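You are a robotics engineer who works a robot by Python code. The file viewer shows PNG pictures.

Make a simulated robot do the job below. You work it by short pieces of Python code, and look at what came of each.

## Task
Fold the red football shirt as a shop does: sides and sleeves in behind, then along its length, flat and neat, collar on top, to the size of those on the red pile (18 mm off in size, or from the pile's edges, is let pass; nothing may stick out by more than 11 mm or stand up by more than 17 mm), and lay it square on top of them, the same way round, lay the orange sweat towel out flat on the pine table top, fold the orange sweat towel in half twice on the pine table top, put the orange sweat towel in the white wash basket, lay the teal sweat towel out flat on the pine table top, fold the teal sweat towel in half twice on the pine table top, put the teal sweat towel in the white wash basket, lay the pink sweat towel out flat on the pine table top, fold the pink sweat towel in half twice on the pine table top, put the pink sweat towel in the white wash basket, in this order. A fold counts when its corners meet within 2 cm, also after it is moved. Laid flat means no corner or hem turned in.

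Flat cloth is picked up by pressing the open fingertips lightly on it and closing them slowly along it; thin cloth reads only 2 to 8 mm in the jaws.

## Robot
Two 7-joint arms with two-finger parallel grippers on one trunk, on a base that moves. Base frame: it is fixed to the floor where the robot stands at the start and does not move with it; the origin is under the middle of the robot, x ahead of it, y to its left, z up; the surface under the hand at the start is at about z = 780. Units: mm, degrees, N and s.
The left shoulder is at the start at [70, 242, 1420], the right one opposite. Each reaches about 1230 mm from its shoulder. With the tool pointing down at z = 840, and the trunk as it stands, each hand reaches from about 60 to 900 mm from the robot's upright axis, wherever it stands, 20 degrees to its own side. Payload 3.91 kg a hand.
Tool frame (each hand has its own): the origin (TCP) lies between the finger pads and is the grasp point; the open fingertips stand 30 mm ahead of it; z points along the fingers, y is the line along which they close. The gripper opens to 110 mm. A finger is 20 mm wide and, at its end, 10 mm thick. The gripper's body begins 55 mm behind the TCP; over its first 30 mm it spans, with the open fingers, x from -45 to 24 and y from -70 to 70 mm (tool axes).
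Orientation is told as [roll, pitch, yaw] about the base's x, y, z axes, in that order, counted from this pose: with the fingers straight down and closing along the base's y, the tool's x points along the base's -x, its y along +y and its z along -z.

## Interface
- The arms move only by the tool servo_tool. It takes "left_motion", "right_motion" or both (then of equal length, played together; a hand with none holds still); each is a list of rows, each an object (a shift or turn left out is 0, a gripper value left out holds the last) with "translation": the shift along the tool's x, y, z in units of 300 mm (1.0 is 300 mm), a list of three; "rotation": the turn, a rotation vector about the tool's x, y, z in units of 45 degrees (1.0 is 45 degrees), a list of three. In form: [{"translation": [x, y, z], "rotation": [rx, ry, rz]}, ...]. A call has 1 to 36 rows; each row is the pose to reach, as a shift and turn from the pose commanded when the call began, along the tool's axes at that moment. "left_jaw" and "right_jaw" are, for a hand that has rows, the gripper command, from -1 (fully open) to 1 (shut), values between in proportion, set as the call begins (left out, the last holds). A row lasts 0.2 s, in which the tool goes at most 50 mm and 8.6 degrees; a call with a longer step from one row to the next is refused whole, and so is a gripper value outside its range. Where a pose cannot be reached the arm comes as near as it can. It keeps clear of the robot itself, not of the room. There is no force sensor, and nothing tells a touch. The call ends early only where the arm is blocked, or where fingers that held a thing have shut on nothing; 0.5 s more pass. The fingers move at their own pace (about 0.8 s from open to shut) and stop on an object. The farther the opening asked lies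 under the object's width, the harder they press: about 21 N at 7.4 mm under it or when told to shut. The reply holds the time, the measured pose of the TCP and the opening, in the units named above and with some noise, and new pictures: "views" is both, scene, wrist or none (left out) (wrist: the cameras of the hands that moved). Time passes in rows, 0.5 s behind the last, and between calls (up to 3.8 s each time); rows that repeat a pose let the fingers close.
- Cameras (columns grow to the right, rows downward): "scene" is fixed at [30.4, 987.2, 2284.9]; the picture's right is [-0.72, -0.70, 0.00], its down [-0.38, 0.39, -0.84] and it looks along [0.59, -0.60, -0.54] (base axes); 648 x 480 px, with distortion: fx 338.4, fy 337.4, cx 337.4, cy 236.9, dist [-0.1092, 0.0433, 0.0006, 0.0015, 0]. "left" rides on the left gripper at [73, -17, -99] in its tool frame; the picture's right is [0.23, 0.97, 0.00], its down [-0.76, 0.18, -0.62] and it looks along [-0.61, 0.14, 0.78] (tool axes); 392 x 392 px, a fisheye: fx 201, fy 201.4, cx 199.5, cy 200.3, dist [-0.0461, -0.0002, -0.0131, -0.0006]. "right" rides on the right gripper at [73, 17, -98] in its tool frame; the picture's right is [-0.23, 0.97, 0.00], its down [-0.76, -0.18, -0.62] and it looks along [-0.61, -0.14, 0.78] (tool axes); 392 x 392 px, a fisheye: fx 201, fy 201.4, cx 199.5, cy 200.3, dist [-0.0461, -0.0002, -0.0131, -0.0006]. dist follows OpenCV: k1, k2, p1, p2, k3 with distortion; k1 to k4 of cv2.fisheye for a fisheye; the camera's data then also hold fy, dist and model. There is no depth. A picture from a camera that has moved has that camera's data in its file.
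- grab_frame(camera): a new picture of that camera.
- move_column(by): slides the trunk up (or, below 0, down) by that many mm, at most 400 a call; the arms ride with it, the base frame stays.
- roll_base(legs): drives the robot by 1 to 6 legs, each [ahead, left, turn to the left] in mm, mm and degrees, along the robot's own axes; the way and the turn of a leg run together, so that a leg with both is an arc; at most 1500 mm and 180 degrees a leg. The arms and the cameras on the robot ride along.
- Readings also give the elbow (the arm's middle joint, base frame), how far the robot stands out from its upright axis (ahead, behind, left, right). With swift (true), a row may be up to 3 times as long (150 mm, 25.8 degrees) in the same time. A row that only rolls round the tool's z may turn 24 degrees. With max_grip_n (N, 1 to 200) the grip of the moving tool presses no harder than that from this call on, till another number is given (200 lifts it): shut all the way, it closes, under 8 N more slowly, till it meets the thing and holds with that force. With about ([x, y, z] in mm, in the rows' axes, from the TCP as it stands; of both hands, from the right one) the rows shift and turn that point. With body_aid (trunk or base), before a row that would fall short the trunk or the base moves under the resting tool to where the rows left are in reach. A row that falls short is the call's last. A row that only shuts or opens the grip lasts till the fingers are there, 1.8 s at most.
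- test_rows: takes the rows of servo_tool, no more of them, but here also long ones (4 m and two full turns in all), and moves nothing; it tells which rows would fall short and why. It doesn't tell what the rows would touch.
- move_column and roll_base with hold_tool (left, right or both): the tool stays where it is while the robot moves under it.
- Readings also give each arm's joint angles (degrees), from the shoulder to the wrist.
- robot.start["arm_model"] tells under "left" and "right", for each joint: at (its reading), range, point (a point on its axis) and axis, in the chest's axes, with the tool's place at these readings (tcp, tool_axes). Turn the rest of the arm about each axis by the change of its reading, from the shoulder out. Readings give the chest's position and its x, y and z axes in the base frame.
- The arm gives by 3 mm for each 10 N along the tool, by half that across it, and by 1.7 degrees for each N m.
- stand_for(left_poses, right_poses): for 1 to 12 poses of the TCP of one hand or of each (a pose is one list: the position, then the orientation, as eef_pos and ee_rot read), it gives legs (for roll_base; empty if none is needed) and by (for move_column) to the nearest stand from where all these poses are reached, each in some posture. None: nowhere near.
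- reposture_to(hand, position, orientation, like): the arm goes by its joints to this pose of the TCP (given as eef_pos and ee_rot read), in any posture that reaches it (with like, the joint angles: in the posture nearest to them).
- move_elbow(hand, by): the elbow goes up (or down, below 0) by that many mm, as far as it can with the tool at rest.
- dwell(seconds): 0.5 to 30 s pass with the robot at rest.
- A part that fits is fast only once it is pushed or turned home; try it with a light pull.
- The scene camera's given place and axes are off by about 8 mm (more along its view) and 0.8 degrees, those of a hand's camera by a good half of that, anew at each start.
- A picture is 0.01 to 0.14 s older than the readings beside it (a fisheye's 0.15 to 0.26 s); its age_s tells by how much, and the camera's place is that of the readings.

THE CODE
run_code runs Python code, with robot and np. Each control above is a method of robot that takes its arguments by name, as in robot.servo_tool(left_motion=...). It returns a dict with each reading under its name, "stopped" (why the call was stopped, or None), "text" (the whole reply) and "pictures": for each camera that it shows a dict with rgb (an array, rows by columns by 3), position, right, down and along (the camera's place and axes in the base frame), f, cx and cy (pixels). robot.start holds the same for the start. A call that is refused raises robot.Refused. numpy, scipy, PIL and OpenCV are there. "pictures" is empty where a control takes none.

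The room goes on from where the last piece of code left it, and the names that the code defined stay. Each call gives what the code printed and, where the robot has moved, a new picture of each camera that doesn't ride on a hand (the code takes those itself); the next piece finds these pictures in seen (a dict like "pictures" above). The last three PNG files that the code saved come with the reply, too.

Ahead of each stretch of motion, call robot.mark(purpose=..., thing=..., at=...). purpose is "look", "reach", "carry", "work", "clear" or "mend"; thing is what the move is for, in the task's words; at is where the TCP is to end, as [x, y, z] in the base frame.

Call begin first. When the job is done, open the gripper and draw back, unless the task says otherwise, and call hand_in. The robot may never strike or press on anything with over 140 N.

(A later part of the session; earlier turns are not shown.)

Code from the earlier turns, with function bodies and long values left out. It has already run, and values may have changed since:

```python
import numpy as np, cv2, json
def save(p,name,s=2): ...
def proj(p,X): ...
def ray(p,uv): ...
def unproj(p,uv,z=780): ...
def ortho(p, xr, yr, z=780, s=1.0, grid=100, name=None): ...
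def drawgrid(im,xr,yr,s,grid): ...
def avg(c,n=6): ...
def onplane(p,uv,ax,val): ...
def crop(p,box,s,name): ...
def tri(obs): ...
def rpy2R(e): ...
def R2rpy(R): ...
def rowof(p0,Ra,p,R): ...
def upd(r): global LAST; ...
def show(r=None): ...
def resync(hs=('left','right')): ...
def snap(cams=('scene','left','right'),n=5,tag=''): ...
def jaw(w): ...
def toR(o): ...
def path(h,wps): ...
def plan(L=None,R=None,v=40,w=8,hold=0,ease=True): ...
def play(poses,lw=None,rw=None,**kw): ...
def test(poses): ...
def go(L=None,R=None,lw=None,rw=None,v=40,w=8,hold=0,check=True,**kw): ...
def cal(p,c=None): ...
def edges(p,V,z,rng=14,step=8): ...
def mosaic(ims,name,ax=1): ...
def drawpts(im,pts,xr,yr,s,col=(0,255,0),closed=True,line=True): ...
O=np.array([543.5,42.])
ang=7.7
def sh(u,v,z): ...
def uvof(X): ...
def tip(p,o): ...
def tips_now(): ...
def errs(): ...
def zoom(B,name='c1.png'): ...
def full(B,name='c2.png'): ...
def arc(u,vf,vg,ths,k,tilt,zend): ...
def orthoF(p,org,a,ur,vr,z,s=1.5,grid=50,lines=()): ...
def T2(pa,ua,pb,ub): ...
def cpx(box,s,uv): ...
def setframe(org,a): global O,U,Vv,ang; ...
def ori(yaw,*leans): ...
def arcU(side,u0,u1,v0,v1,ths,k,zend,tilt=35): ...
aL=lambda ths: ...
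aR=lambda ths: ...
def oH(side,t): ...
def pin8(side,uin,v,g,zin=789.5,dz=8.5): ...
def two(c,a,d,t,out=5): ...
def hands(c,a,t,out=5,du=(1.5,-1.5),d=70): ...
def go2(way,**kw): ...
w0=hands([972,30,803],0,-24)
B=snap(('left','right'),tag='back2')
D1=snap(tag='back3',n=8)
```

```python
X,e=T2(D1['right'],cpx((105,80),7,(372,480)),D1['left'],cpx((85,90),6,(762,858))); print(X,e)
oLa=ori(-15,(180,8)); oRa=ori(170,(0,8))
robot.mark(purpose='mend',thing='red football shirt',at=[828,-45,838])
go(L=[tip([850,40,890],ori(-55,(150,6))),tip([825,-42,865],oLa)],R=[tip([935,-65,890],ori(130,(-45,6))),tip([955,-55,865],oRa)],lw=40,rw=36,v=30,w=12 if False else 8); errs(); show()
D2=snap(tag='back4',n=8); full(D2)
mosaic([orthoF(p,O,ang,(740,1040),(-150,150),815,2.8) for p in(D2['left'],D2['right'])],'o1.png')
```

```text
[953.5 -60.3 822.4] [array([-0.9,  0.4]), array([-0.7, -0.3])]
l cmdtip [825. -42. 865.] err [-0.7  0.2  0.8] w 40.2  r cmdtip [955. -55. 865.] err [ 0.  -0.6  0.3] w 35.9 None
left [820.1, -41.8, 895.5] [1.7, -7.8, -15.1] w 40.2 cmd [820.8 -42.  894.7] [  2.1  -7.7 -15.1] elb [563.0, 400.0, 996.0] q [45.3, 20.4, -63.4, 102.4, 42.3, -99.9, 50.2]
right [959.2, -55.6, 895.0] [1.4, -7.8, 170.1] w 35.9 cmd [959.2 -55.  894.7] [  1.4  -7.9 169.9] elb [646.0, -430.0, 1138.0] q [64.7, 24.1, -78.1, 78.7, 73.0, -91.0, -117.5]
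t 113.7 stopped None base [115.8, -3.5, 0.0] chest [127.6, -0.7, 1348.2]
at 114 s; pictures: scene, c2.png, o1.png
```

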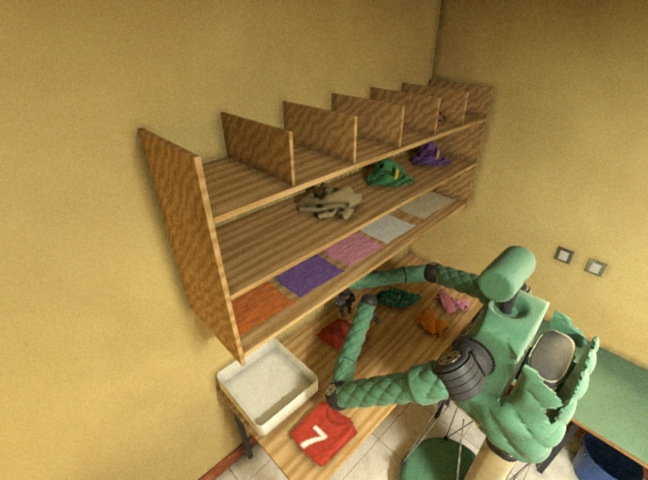

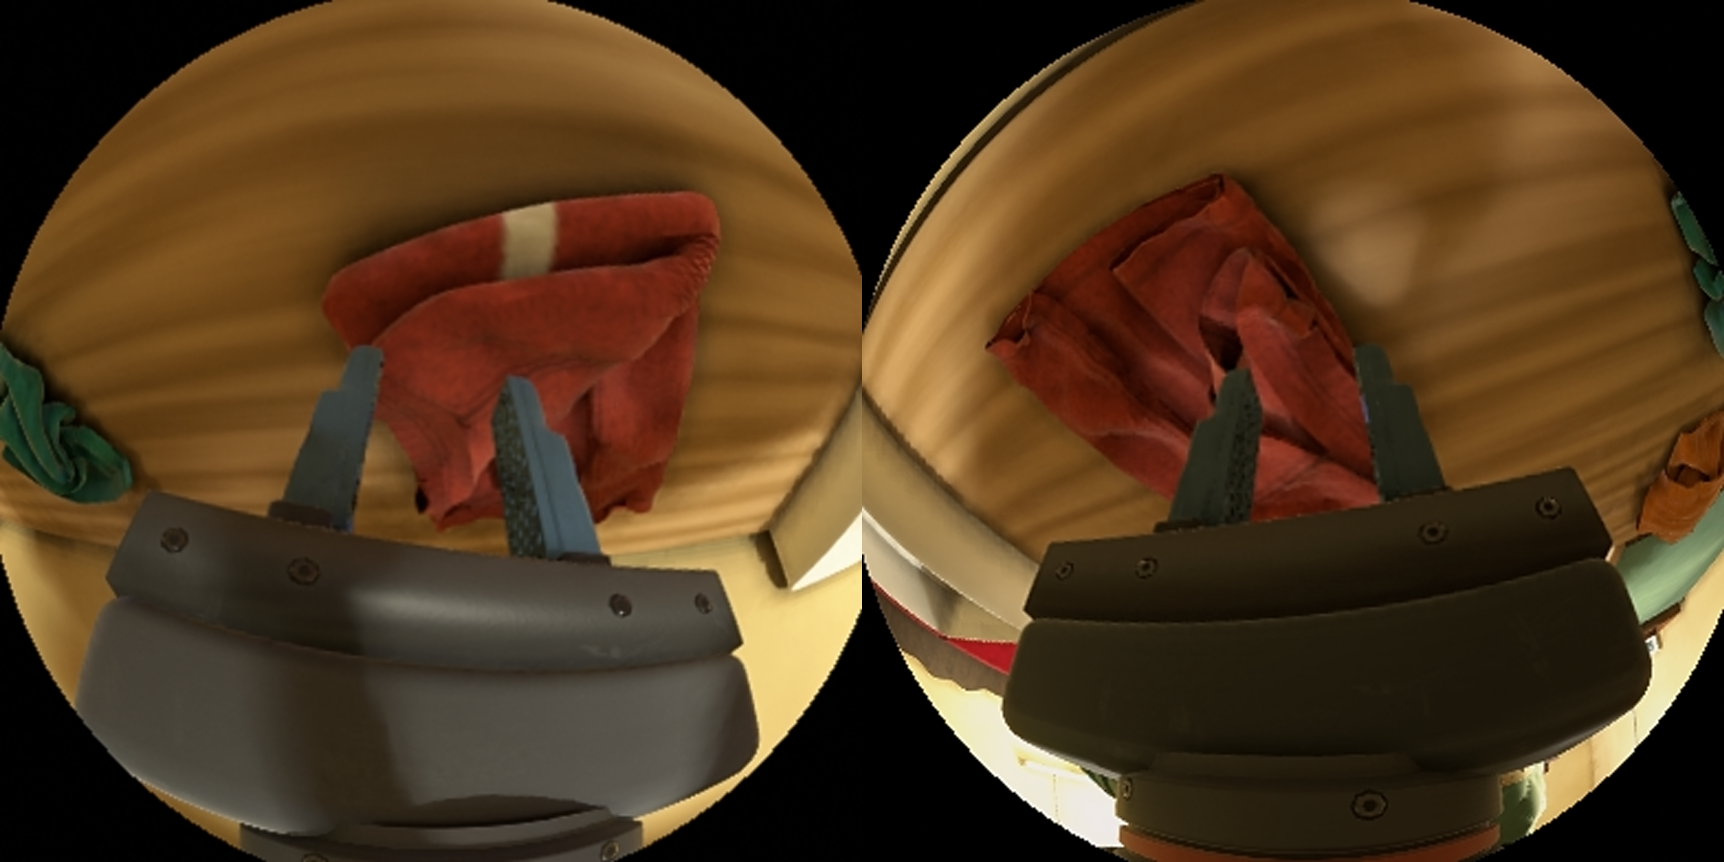

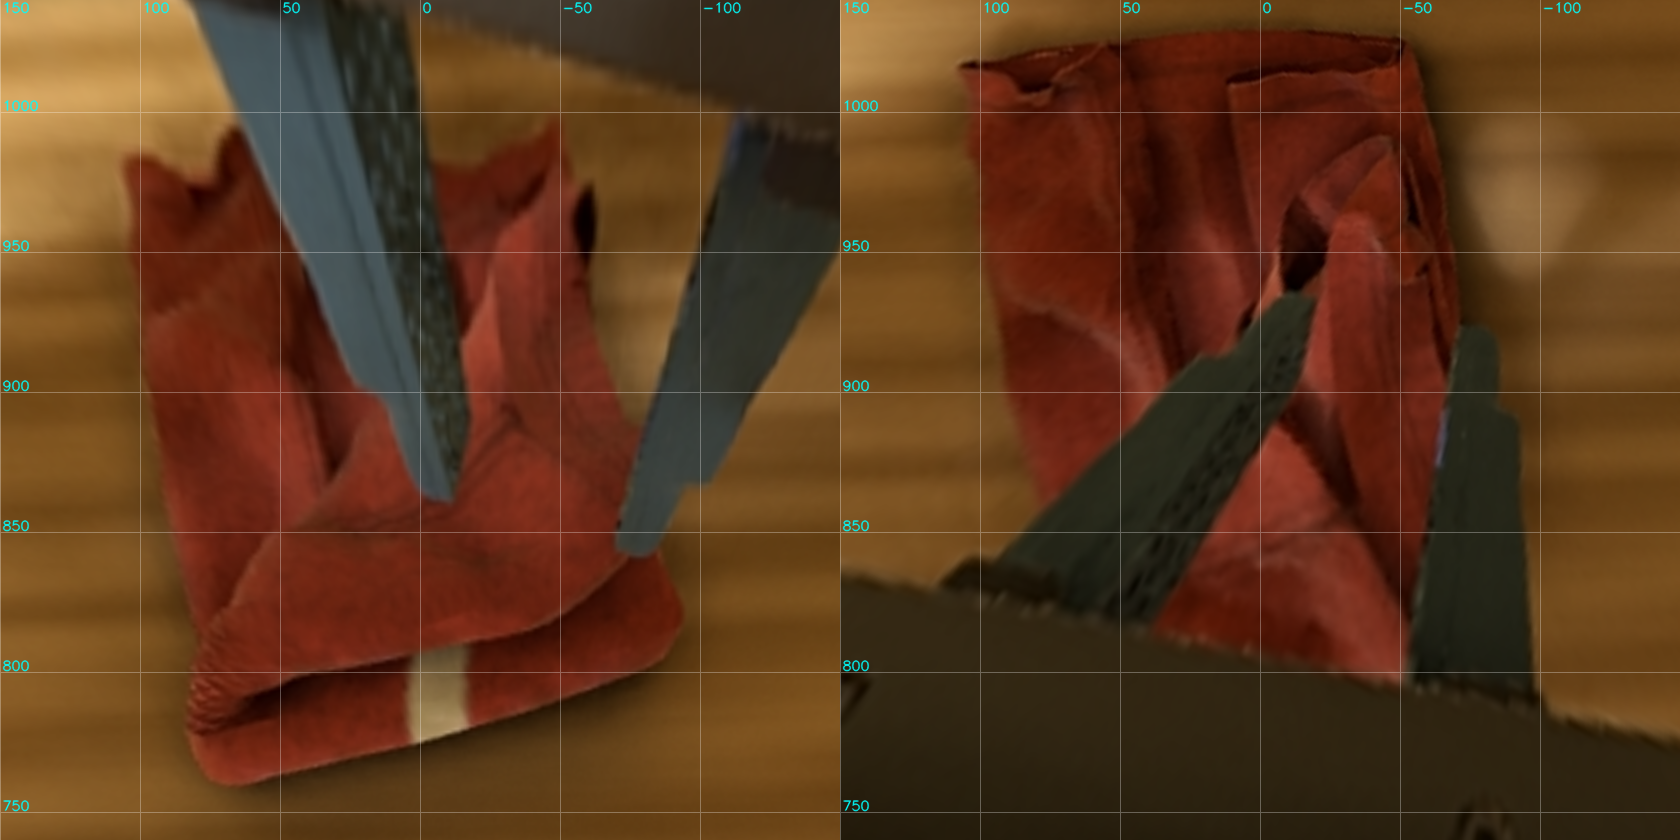

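```python
def fromortho(p,xy,z): return proj(cal(p),np.array([*xy,z],float))
def TO(*obs):
    X,e=tri([(cal(p),fromortho(p,xy,z)) for p,xy,z in obs]); return X,np.abs(e).max()
print('corner',TO((D2['left'],(842,-72),815),(D1['right'],(826,-56),800)))
print('seam',TO((D2['left'],(885,-33),815),(D2['right'],(857,-33),815)))
print('neckR',TO((D2['left'],(972,-60),815),(D2['right'],(947,-60),815),(D1['right'],(960,-45),800)))
print('shoulderR',TO((D2['right'],(990,-47),815),(D1['right'],(998,-38),800)))
crop(D2['left'],(140,80,330,250),6,'c1.png'); crop(D2['right'],(120,70,260,210),7,'c2.png')
```

```text
corner (array([833. , -69. , 828.8]), np.float64(0.2))
seam (array([871.7, -35.3, 828.9]), np.float64(1.7))
neckR (array([952.4, -59.5, 827.3]), np.float64(2.0))
shoulderR (array([990.1, -46.8, 815.9]), np.float64(0.3))
at 114 s; pictures: c1.png, c2.png
```

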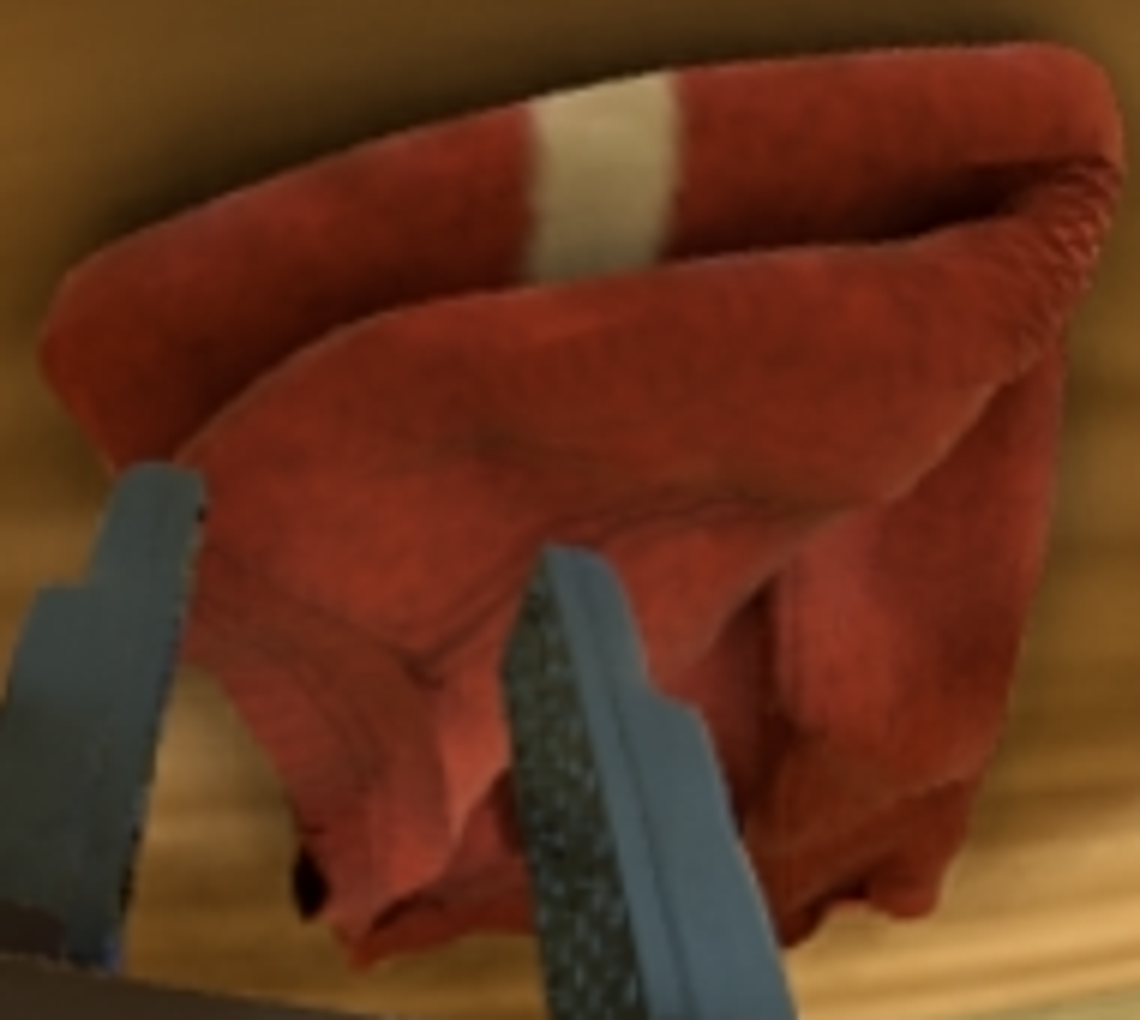

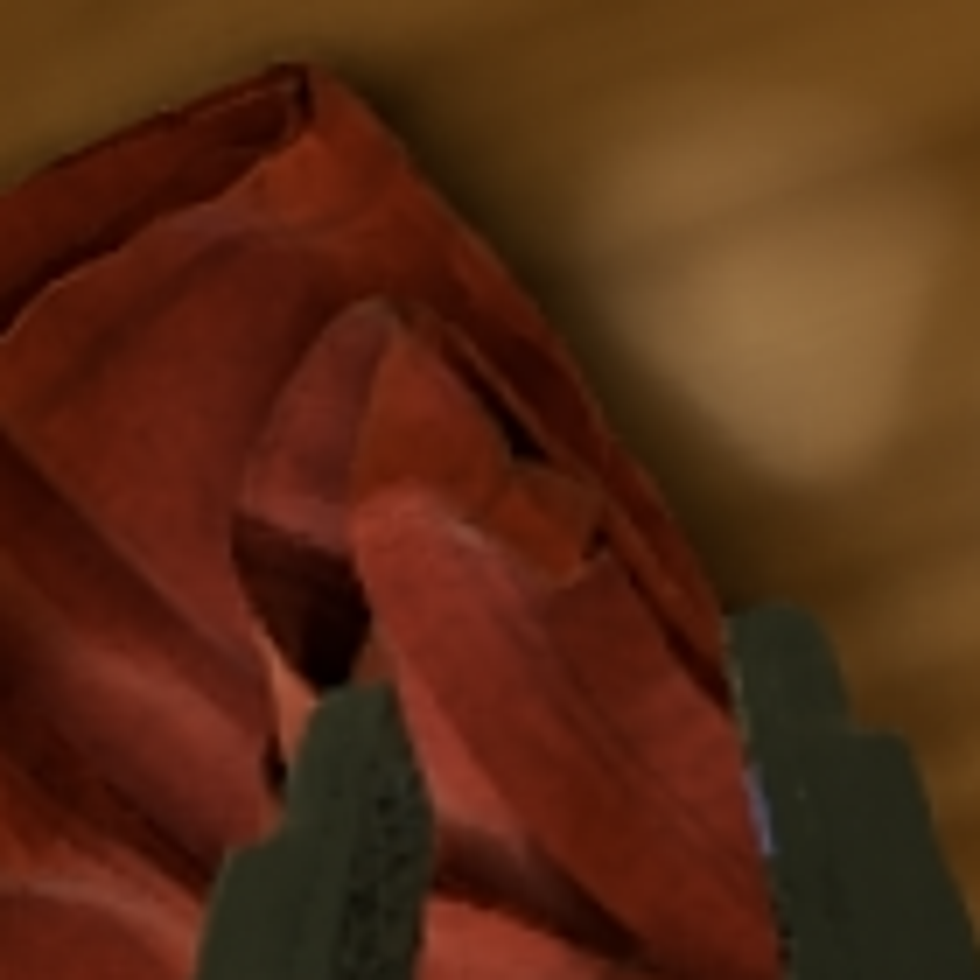

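```python
go(L=[tip([836,-58,845],oLa),tip([838,-59,812],oLa)],R=[tip([966,-44,845],oRa),tip([968,-43,806],oRa)],lw=42,rw=54,v=18); errs()
B=snap(('left','right'),tag='m1'); zoom(B,'c0.png')
play(plan(L=[tip([838,-57,812],oLa)],R=[tip([968,-43,806],oRa)]),lw=22,rw=28)
play(plan(L=[tip([839,-54,812],oLa)],R=[tip([968,-43,806],oRa)],hold=2),lw=0,rw=0); errs()
go(L=[tip([835,-45,860],oLa)],R=[tip([962,-43,860],oRa)],v=20); errs()
B=snap(tag='m2'); full(B); crop(B['scene'],(300,280,450,420),6,'c1.png')
```

```text
l cmdtip [838. -59. 812.] err [-1.5 -0.2  0.5] w 40.2  r cmdtip [968. -43. 806.] err [-0.5 -0.3 -0.7] w 54.0 None
l cmdtip [839. -54. 812.] err [-0.6  0.7  0.2] w 4.1  r cmdtip [968. -43. 806.] err [-0.3 -0.3  0.2] w 3.5 None
l cmdtip [835. -45. 860.] err [-0.4  1.3  0.4] w 4.1  r cmdtip [962. -43. 860.] err [-0.6 -0.2  0.3] w 3.5 None
at 120 s; pictures: scene, c0.png, c2.png, c1.png
```

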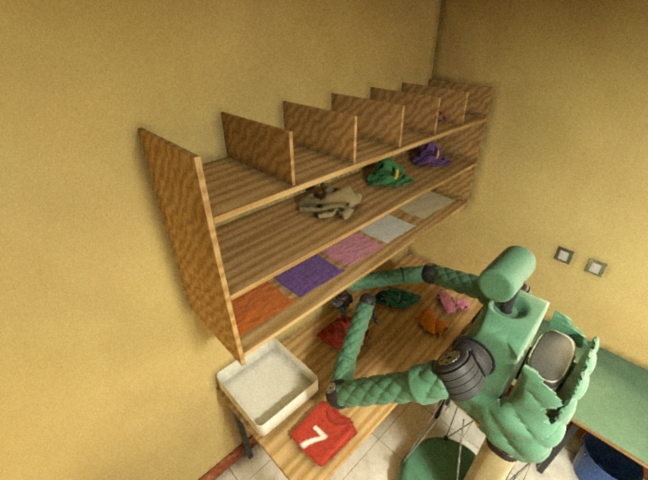

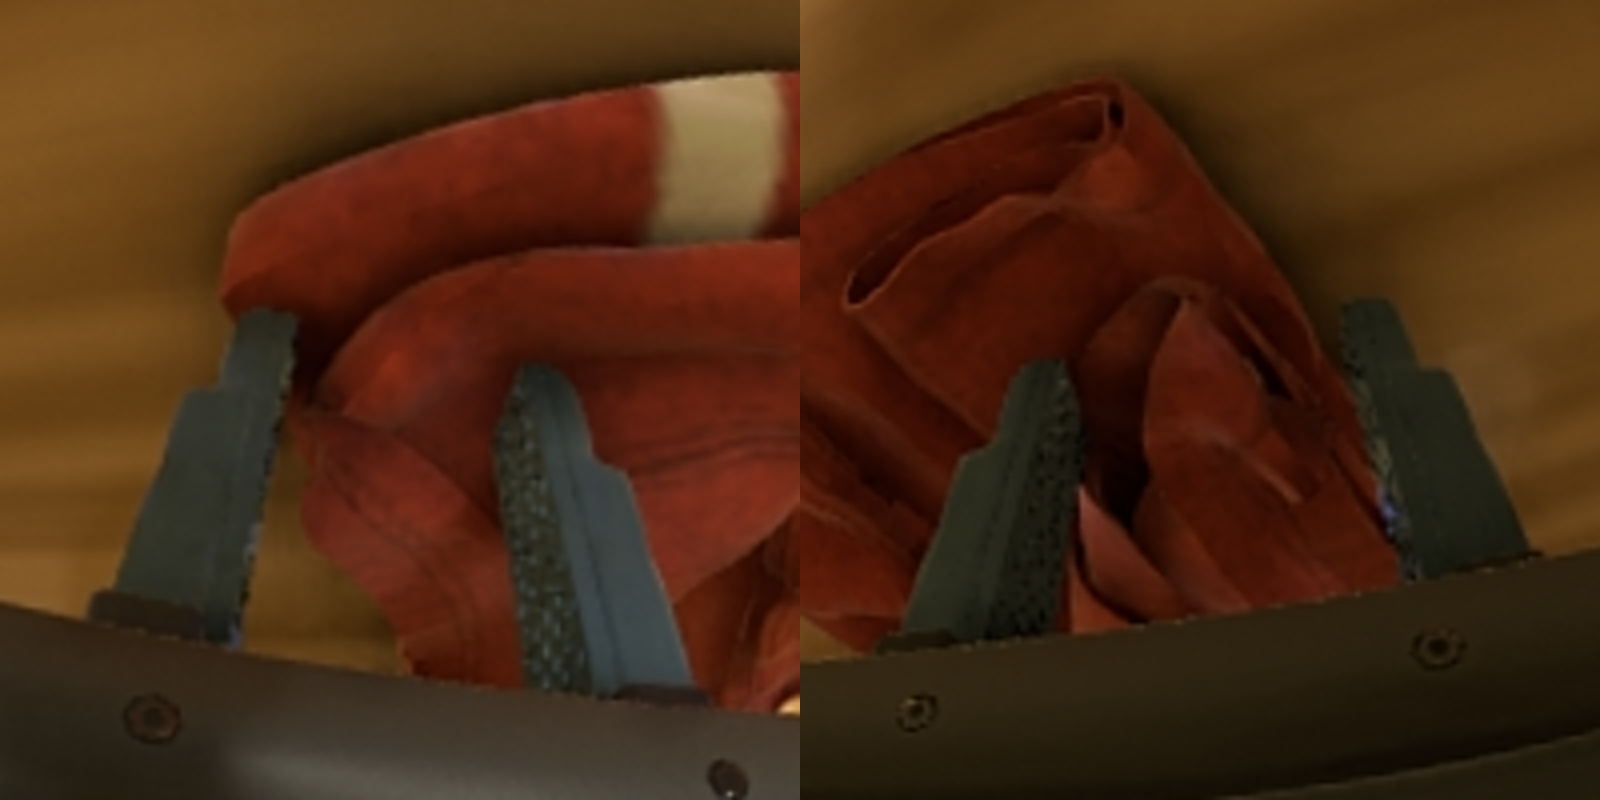

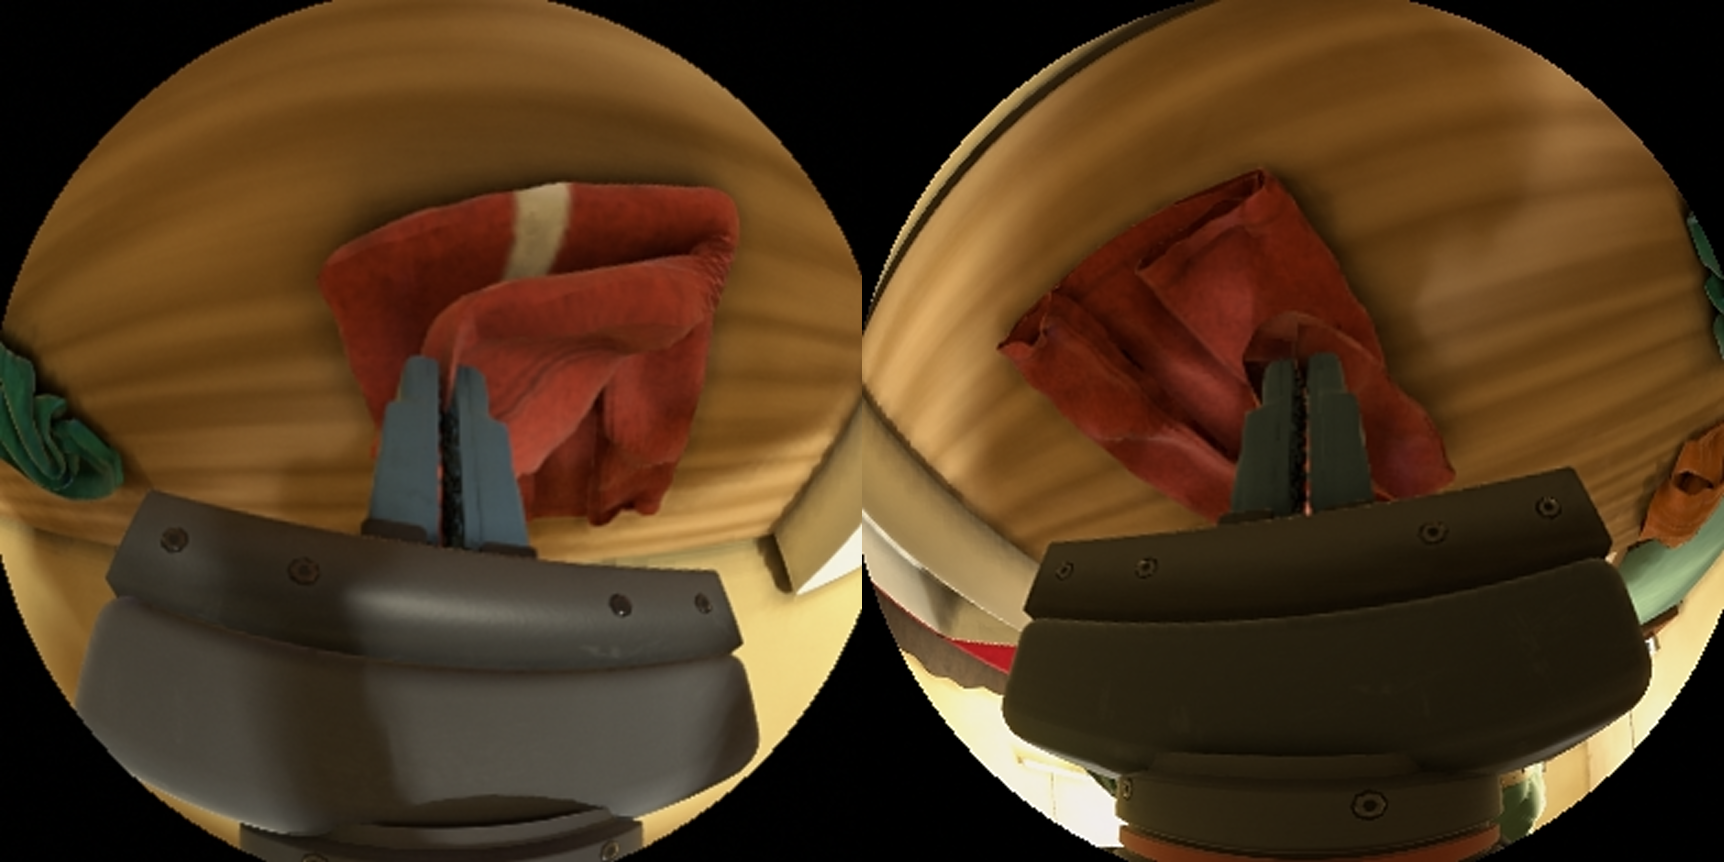

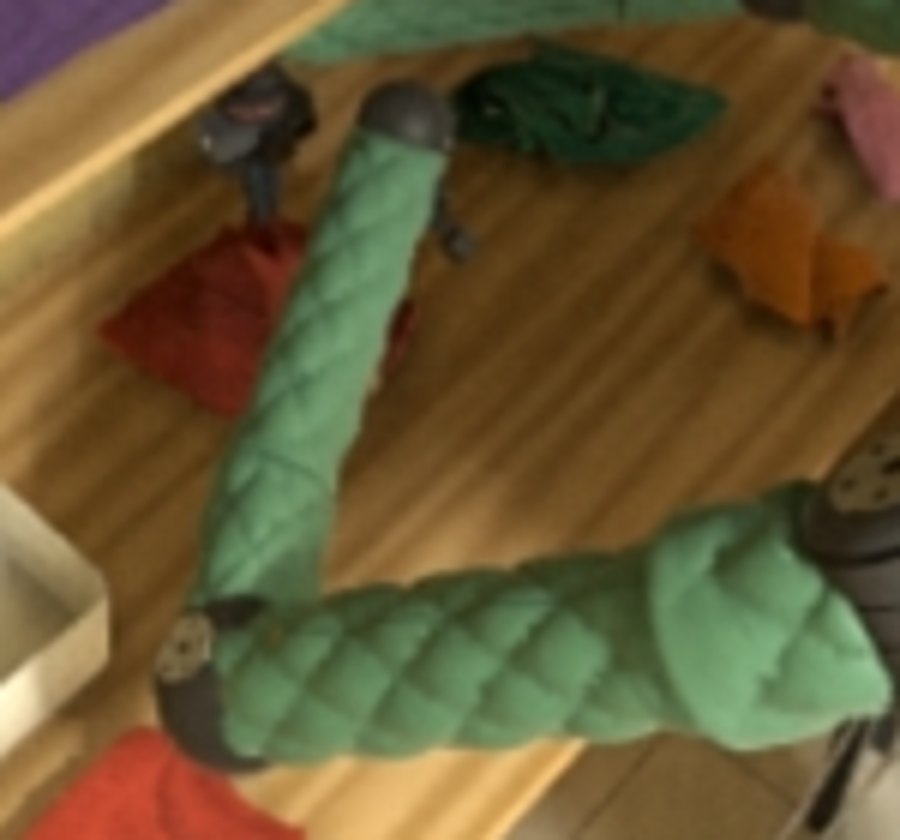

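```python
def oo(yaw,d,a,t=0): return ori(yaw,(d,a),(180,t))
go(L=[tip([822,15,925],oo(-50,135,7)),tip([775,88,965],oo(-82,103,5)),tip([715,108,960],oo(-92,92,5,8))],
   R=[tip([908,-68,920],oo(130,-45,7)),tip([808,-52,965],oo(98,-77,5)),tip([715,-40,960],oo(88,-88,5,8))],v=28); errs(); show()
B=snap(tag='m3'); full(B); crop(B['scene'],(300,280,450,420),6,'c1.png')
```

```text
l cmdtip [715. 108. 960.] err [-0.5  2.3 -0.2] w 3.8  r cmdtip [715. -40. 960.] err [ 0.2  0.5 -0.3] w 3.5 None
left [710.3, 112.9, 989.4] [8.3, -5.0, -92.8] w 3.8 cmd [710.8 110.6 989.6] [  8.4  -4.7 -92.7] elb [513.0, 598.0, 1106.0] q [51.6, 44.6, -67.7, 127.2, 58.1, -93.1, -18.4]
right [711.1, -42.1, 989.3] [-7.5, -5.3, 88.8] w 3.5 cmd [710.9 -42.6 989.6] [-7.7 -5.2 88.7] elb [558.0, -538.0, 1092.0] q [53.9, 36.7, -70.7, 124.4, 57.0, -95.7, -9.6]
t 123.2 stopped None base [115.9, -3.5, 0.0] chest [124.7, 0.7, 1348.9]
at 123 s; pictures: scene, c2.png, c1.png
```

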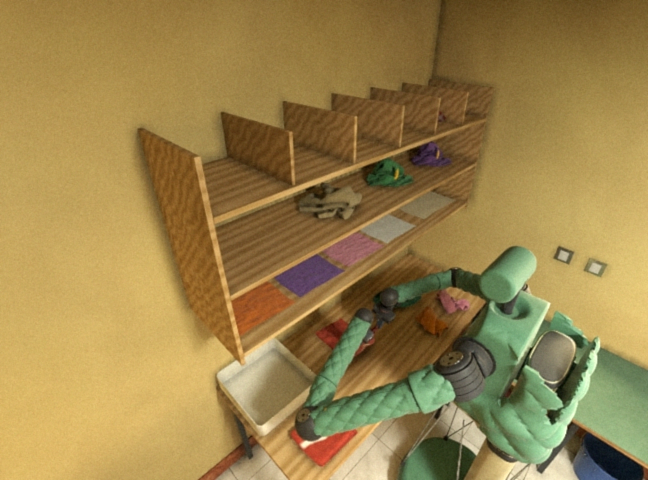

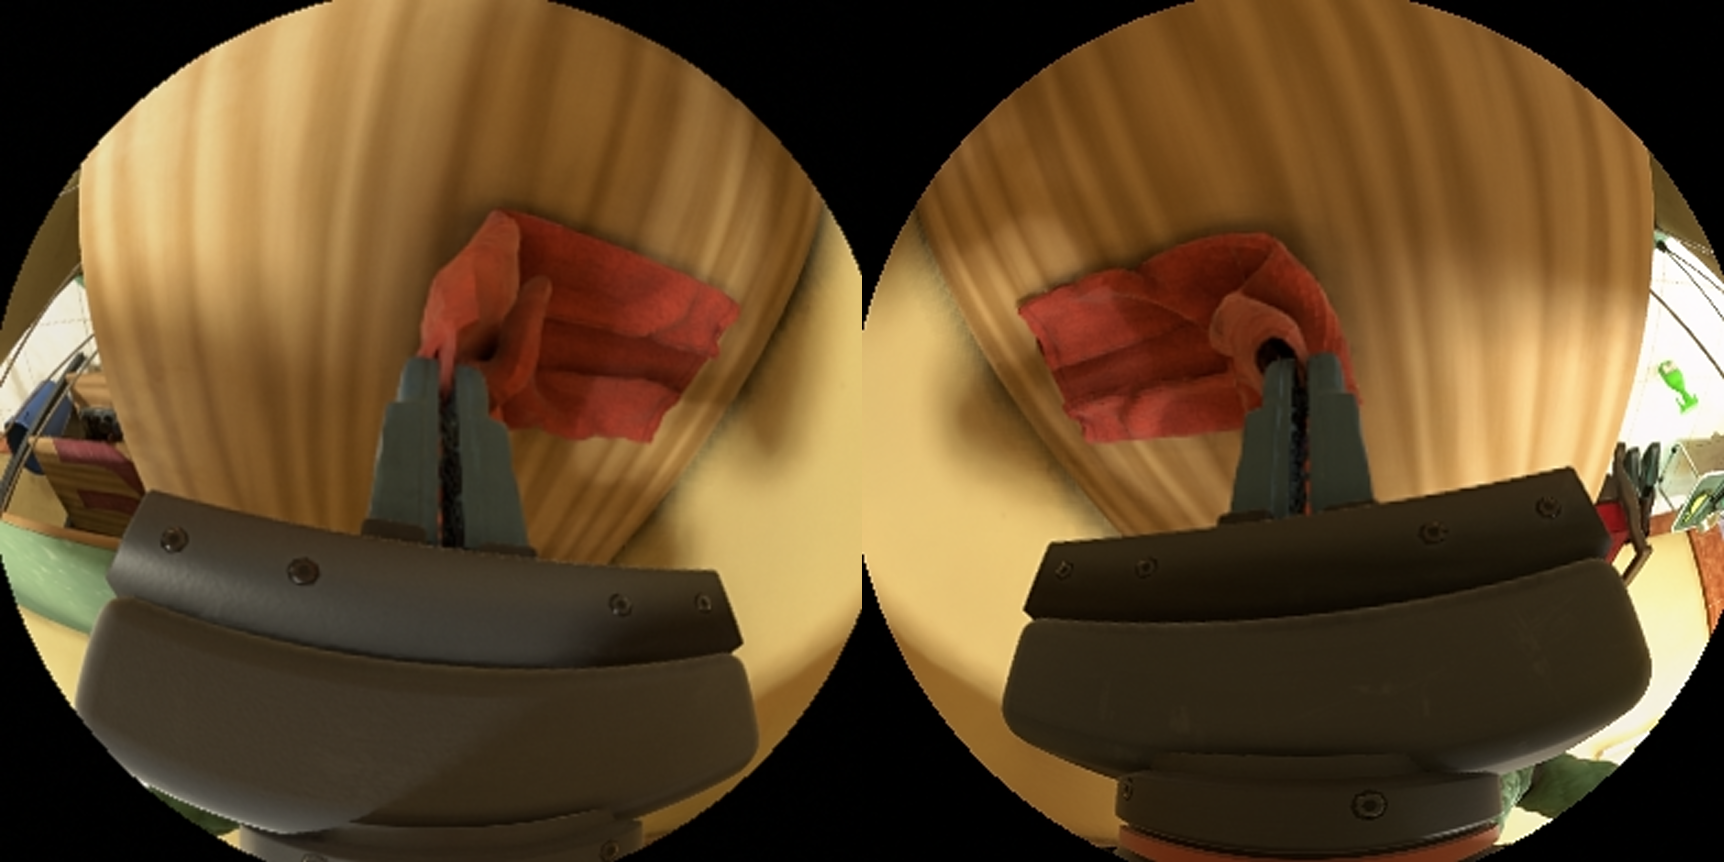

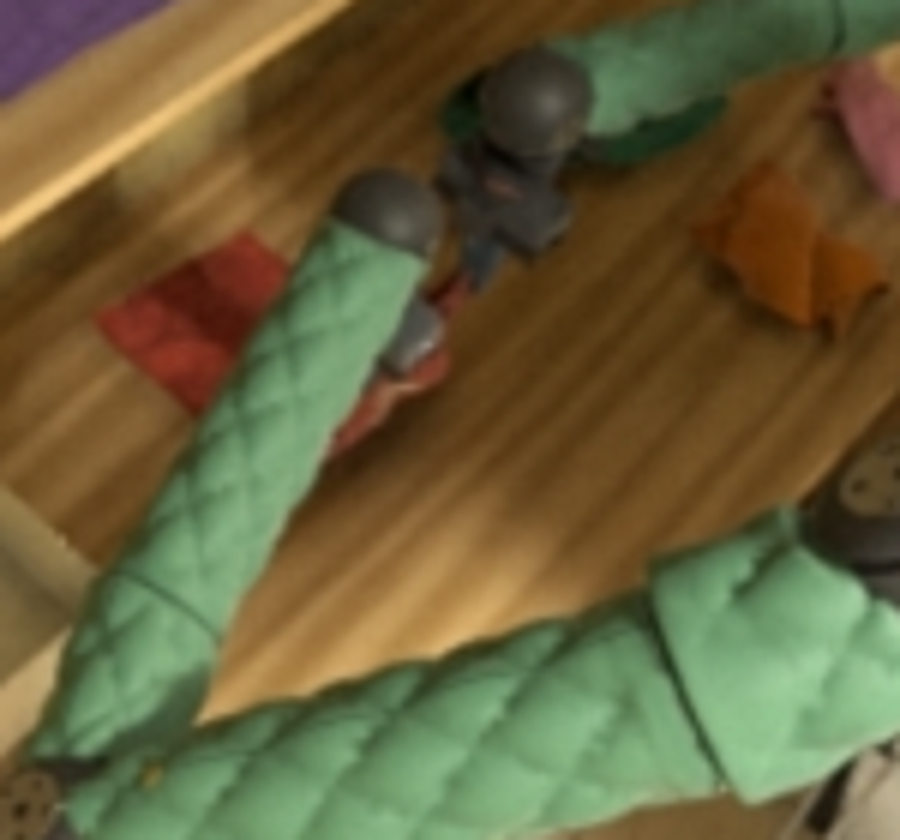

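```python
go(L=[tip([630,114,915],oo(-92,90,5,15)),tip([565,117,850],oo(-92,90,5,22)),tip([535,118,803],oo(-92,90,5,25))],
   R=[tip([625,-36,915],oo(88,-90,5,15)),tip([553,-35,850],oo(88,-90,5,22)),tip([520,-35,803],oo(88,-90,5,25))],v=26); errs(); show()
B=snap(tag='m4'); full(B)
mosaic([orthoF(p,O,ang,(460,1060),(-120,200),790,1.6) for p in(B['left'],B['right'],B['scene'])],'o1.png')
```

```text
l cmdtip [535. 118. 803.] err [-0.9  2.  -0.3] w 3.8  r cmdtip [520. -35. 803.] err [-0.4  0.9  0.3] w 3.5 None
left [521.5, 122.6, 829.8] [25.2, -4.1, -94.0] w 3.8 cmd [522.4 120.6 830.1] [ 25.2  -3.7 -93.9] elb [379.0, 636.0, 1031.0] q [31.0, 50.5, -84.4, 138.5, 10.4, -83.2, -5.8]
right [507.0, -36.7, 830.4] [-25.0, -5.4, 90.5] w 3.5 cmd [507.4 -37.6 830.1] [-24.9  -5.4  90.3] elb [448.0, -554.0, 993.0] q [36.8, 39.0, -92.3, 136.1, 9.8, -91.5, 4.9]
t 126.3 stopped None base [115.9, -3.5, 0.0] chest [121.0, 1.1, 1348.2]
at 127 s; pictures: scene, c2.png, o1.png
```

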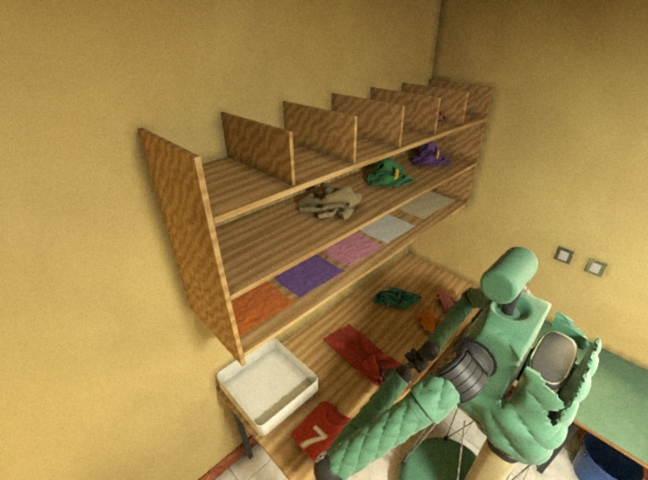

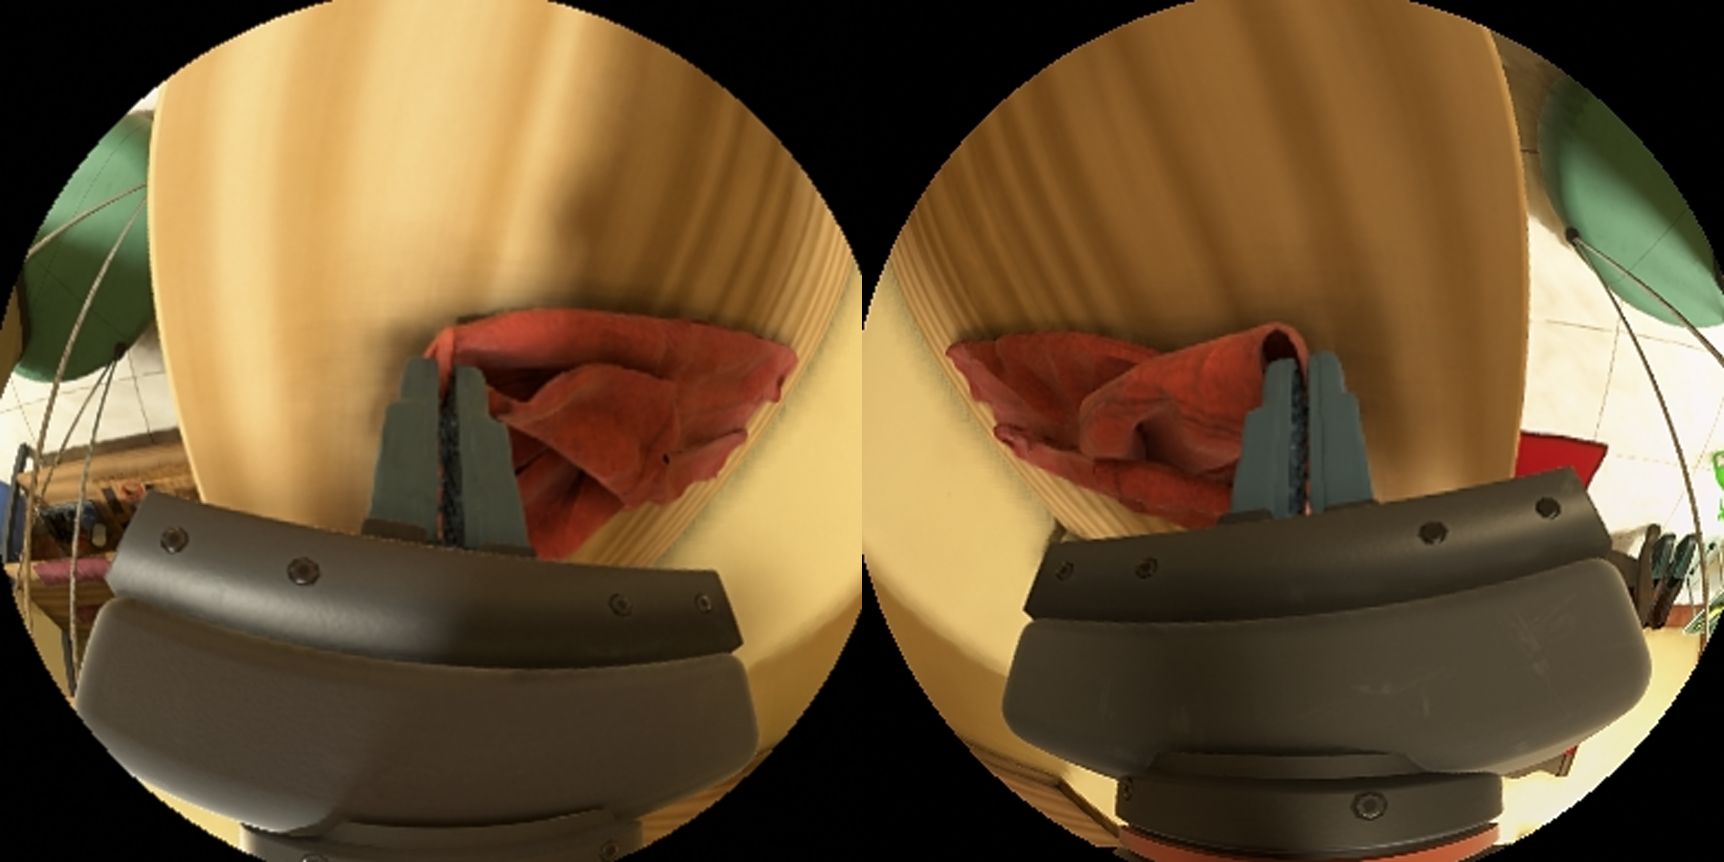

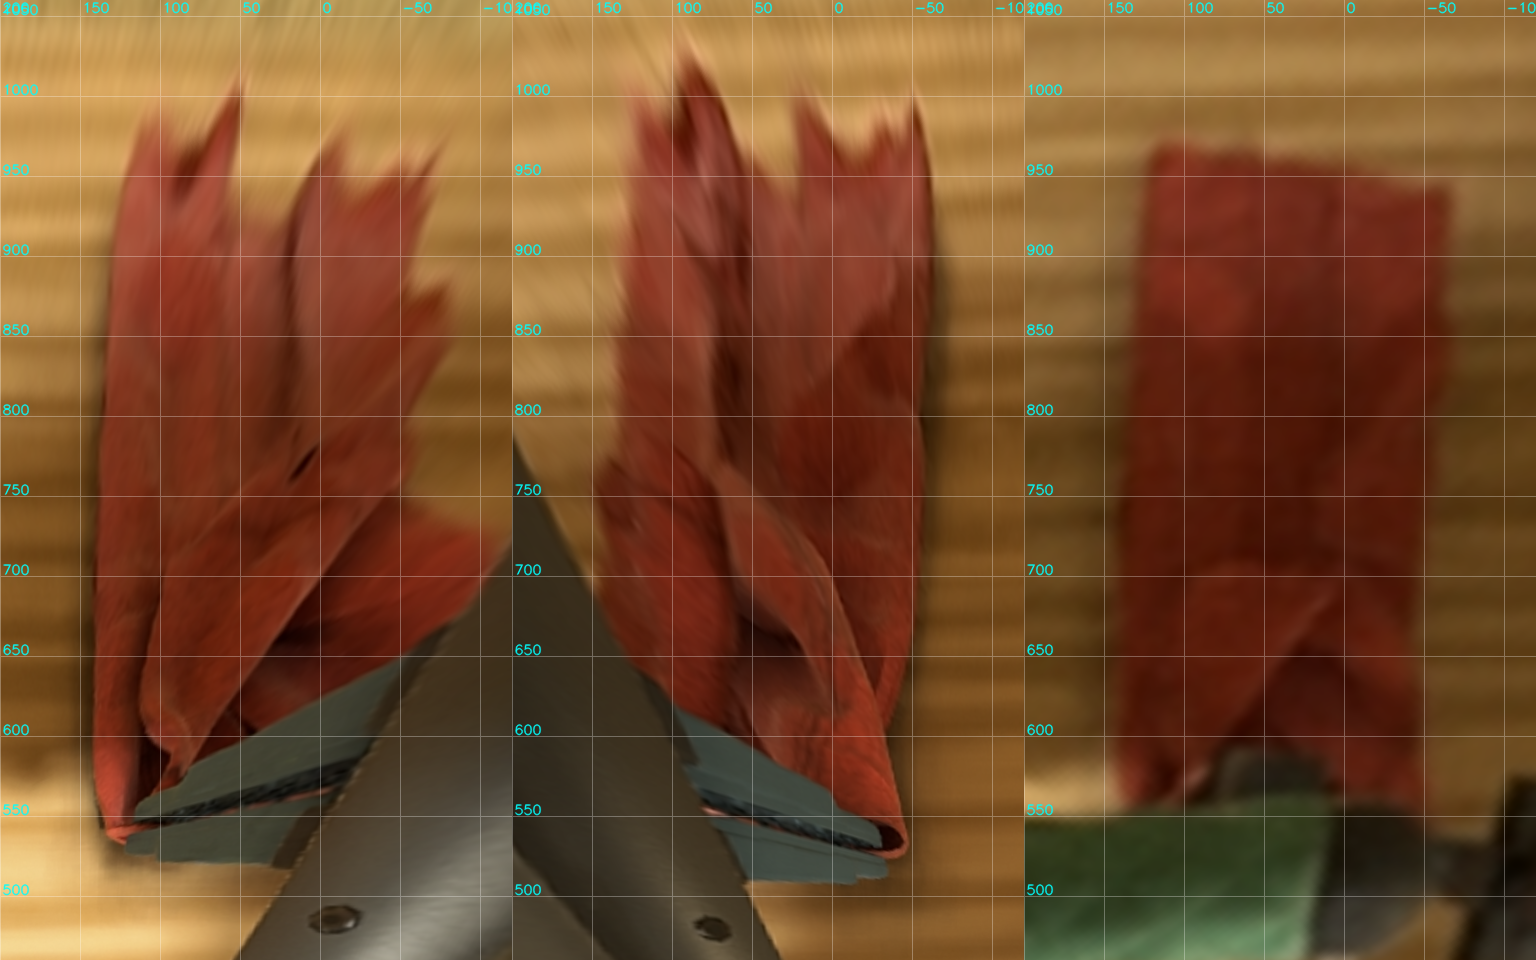

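```python
play(plan(L=[tip([535,118,802],oo(-92,90,5,25))],R=[tip([520,-35,802],oo(88,-90,5,25))],hold=1),lw=34,rw=34); errs()
B=snap(('left','right'),tag='m5'); zoom(B,'c0.png')
go(L=[tip([530,118,797],oo(-92,90,5,12)),tip([500,118,795],oo(-92,90,5,8)),tip([478,118,797],oo(-92,90,5,6)),tip([490,120,850],oo(-90,90,5,0)),tip([620,135,905],oo(-90,90,5,0))],
   R=[tip([515,-35,797],oo(88,-90,5,12)),tip([488,-35,795],oo(88,-90,5,8)),tip([466,-35,797],oo(88,-90,5,6)),tip([480,-38,850],oo(90,-90,5,0)),tip([620,-55,905],oo(90,-90,5,0))],v=30); errs(); show()
E1=snap(tag='m6',n=8); full(E1)
mosaic([orthoF(p,O,ang,(440,1020),(-120,200),795,1.7) for p in(E1['left'],E1['right'],E1['scene'])],'o1.png')
```

```text
l cmdtip [535. 118. 802.] err [-0.7  0.9 -0.3] w 34.0  r cmdtip [520. -35. 802.] err [ 0.2  0.9 -1. ] w 34.3 None
l cmdtip [620. 135. 905.] err [-0.2  1.1 -0.3] w 34.0  r cmdtip [620. -55. 905.] err [ 0.4  0.3 -0.6] w 34.3 None
left [619.8, 138.7, 934.6] [0.1, -5.2, -90.1] w 34.0 cmd [620.  137.6 934.9] [  0.  -5. -90.] elb [459.0, 631.0, 1092.0] q [45.0, 49.5, -70.3, 132.4, 59.2, -91.3, -14.0]
right [620.4, -57.3, 934.3] [-0.1, -5.3, 89.8] w 34.3 cmd [620.  -57.6 934.9] [ 0. -5. 90.] elb [517.0, -563.0, 1068.0] q [48.5, 40.1, -74.6, 129.8, 57.9, -93.9, -7.1]
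t 132.2 stopped None base [115.8, -3.5, 0.0] chest [123.8, 0.9, 1348.9]
at 132 s; pictures: scene, c0.png, c2.png, o1.png
```

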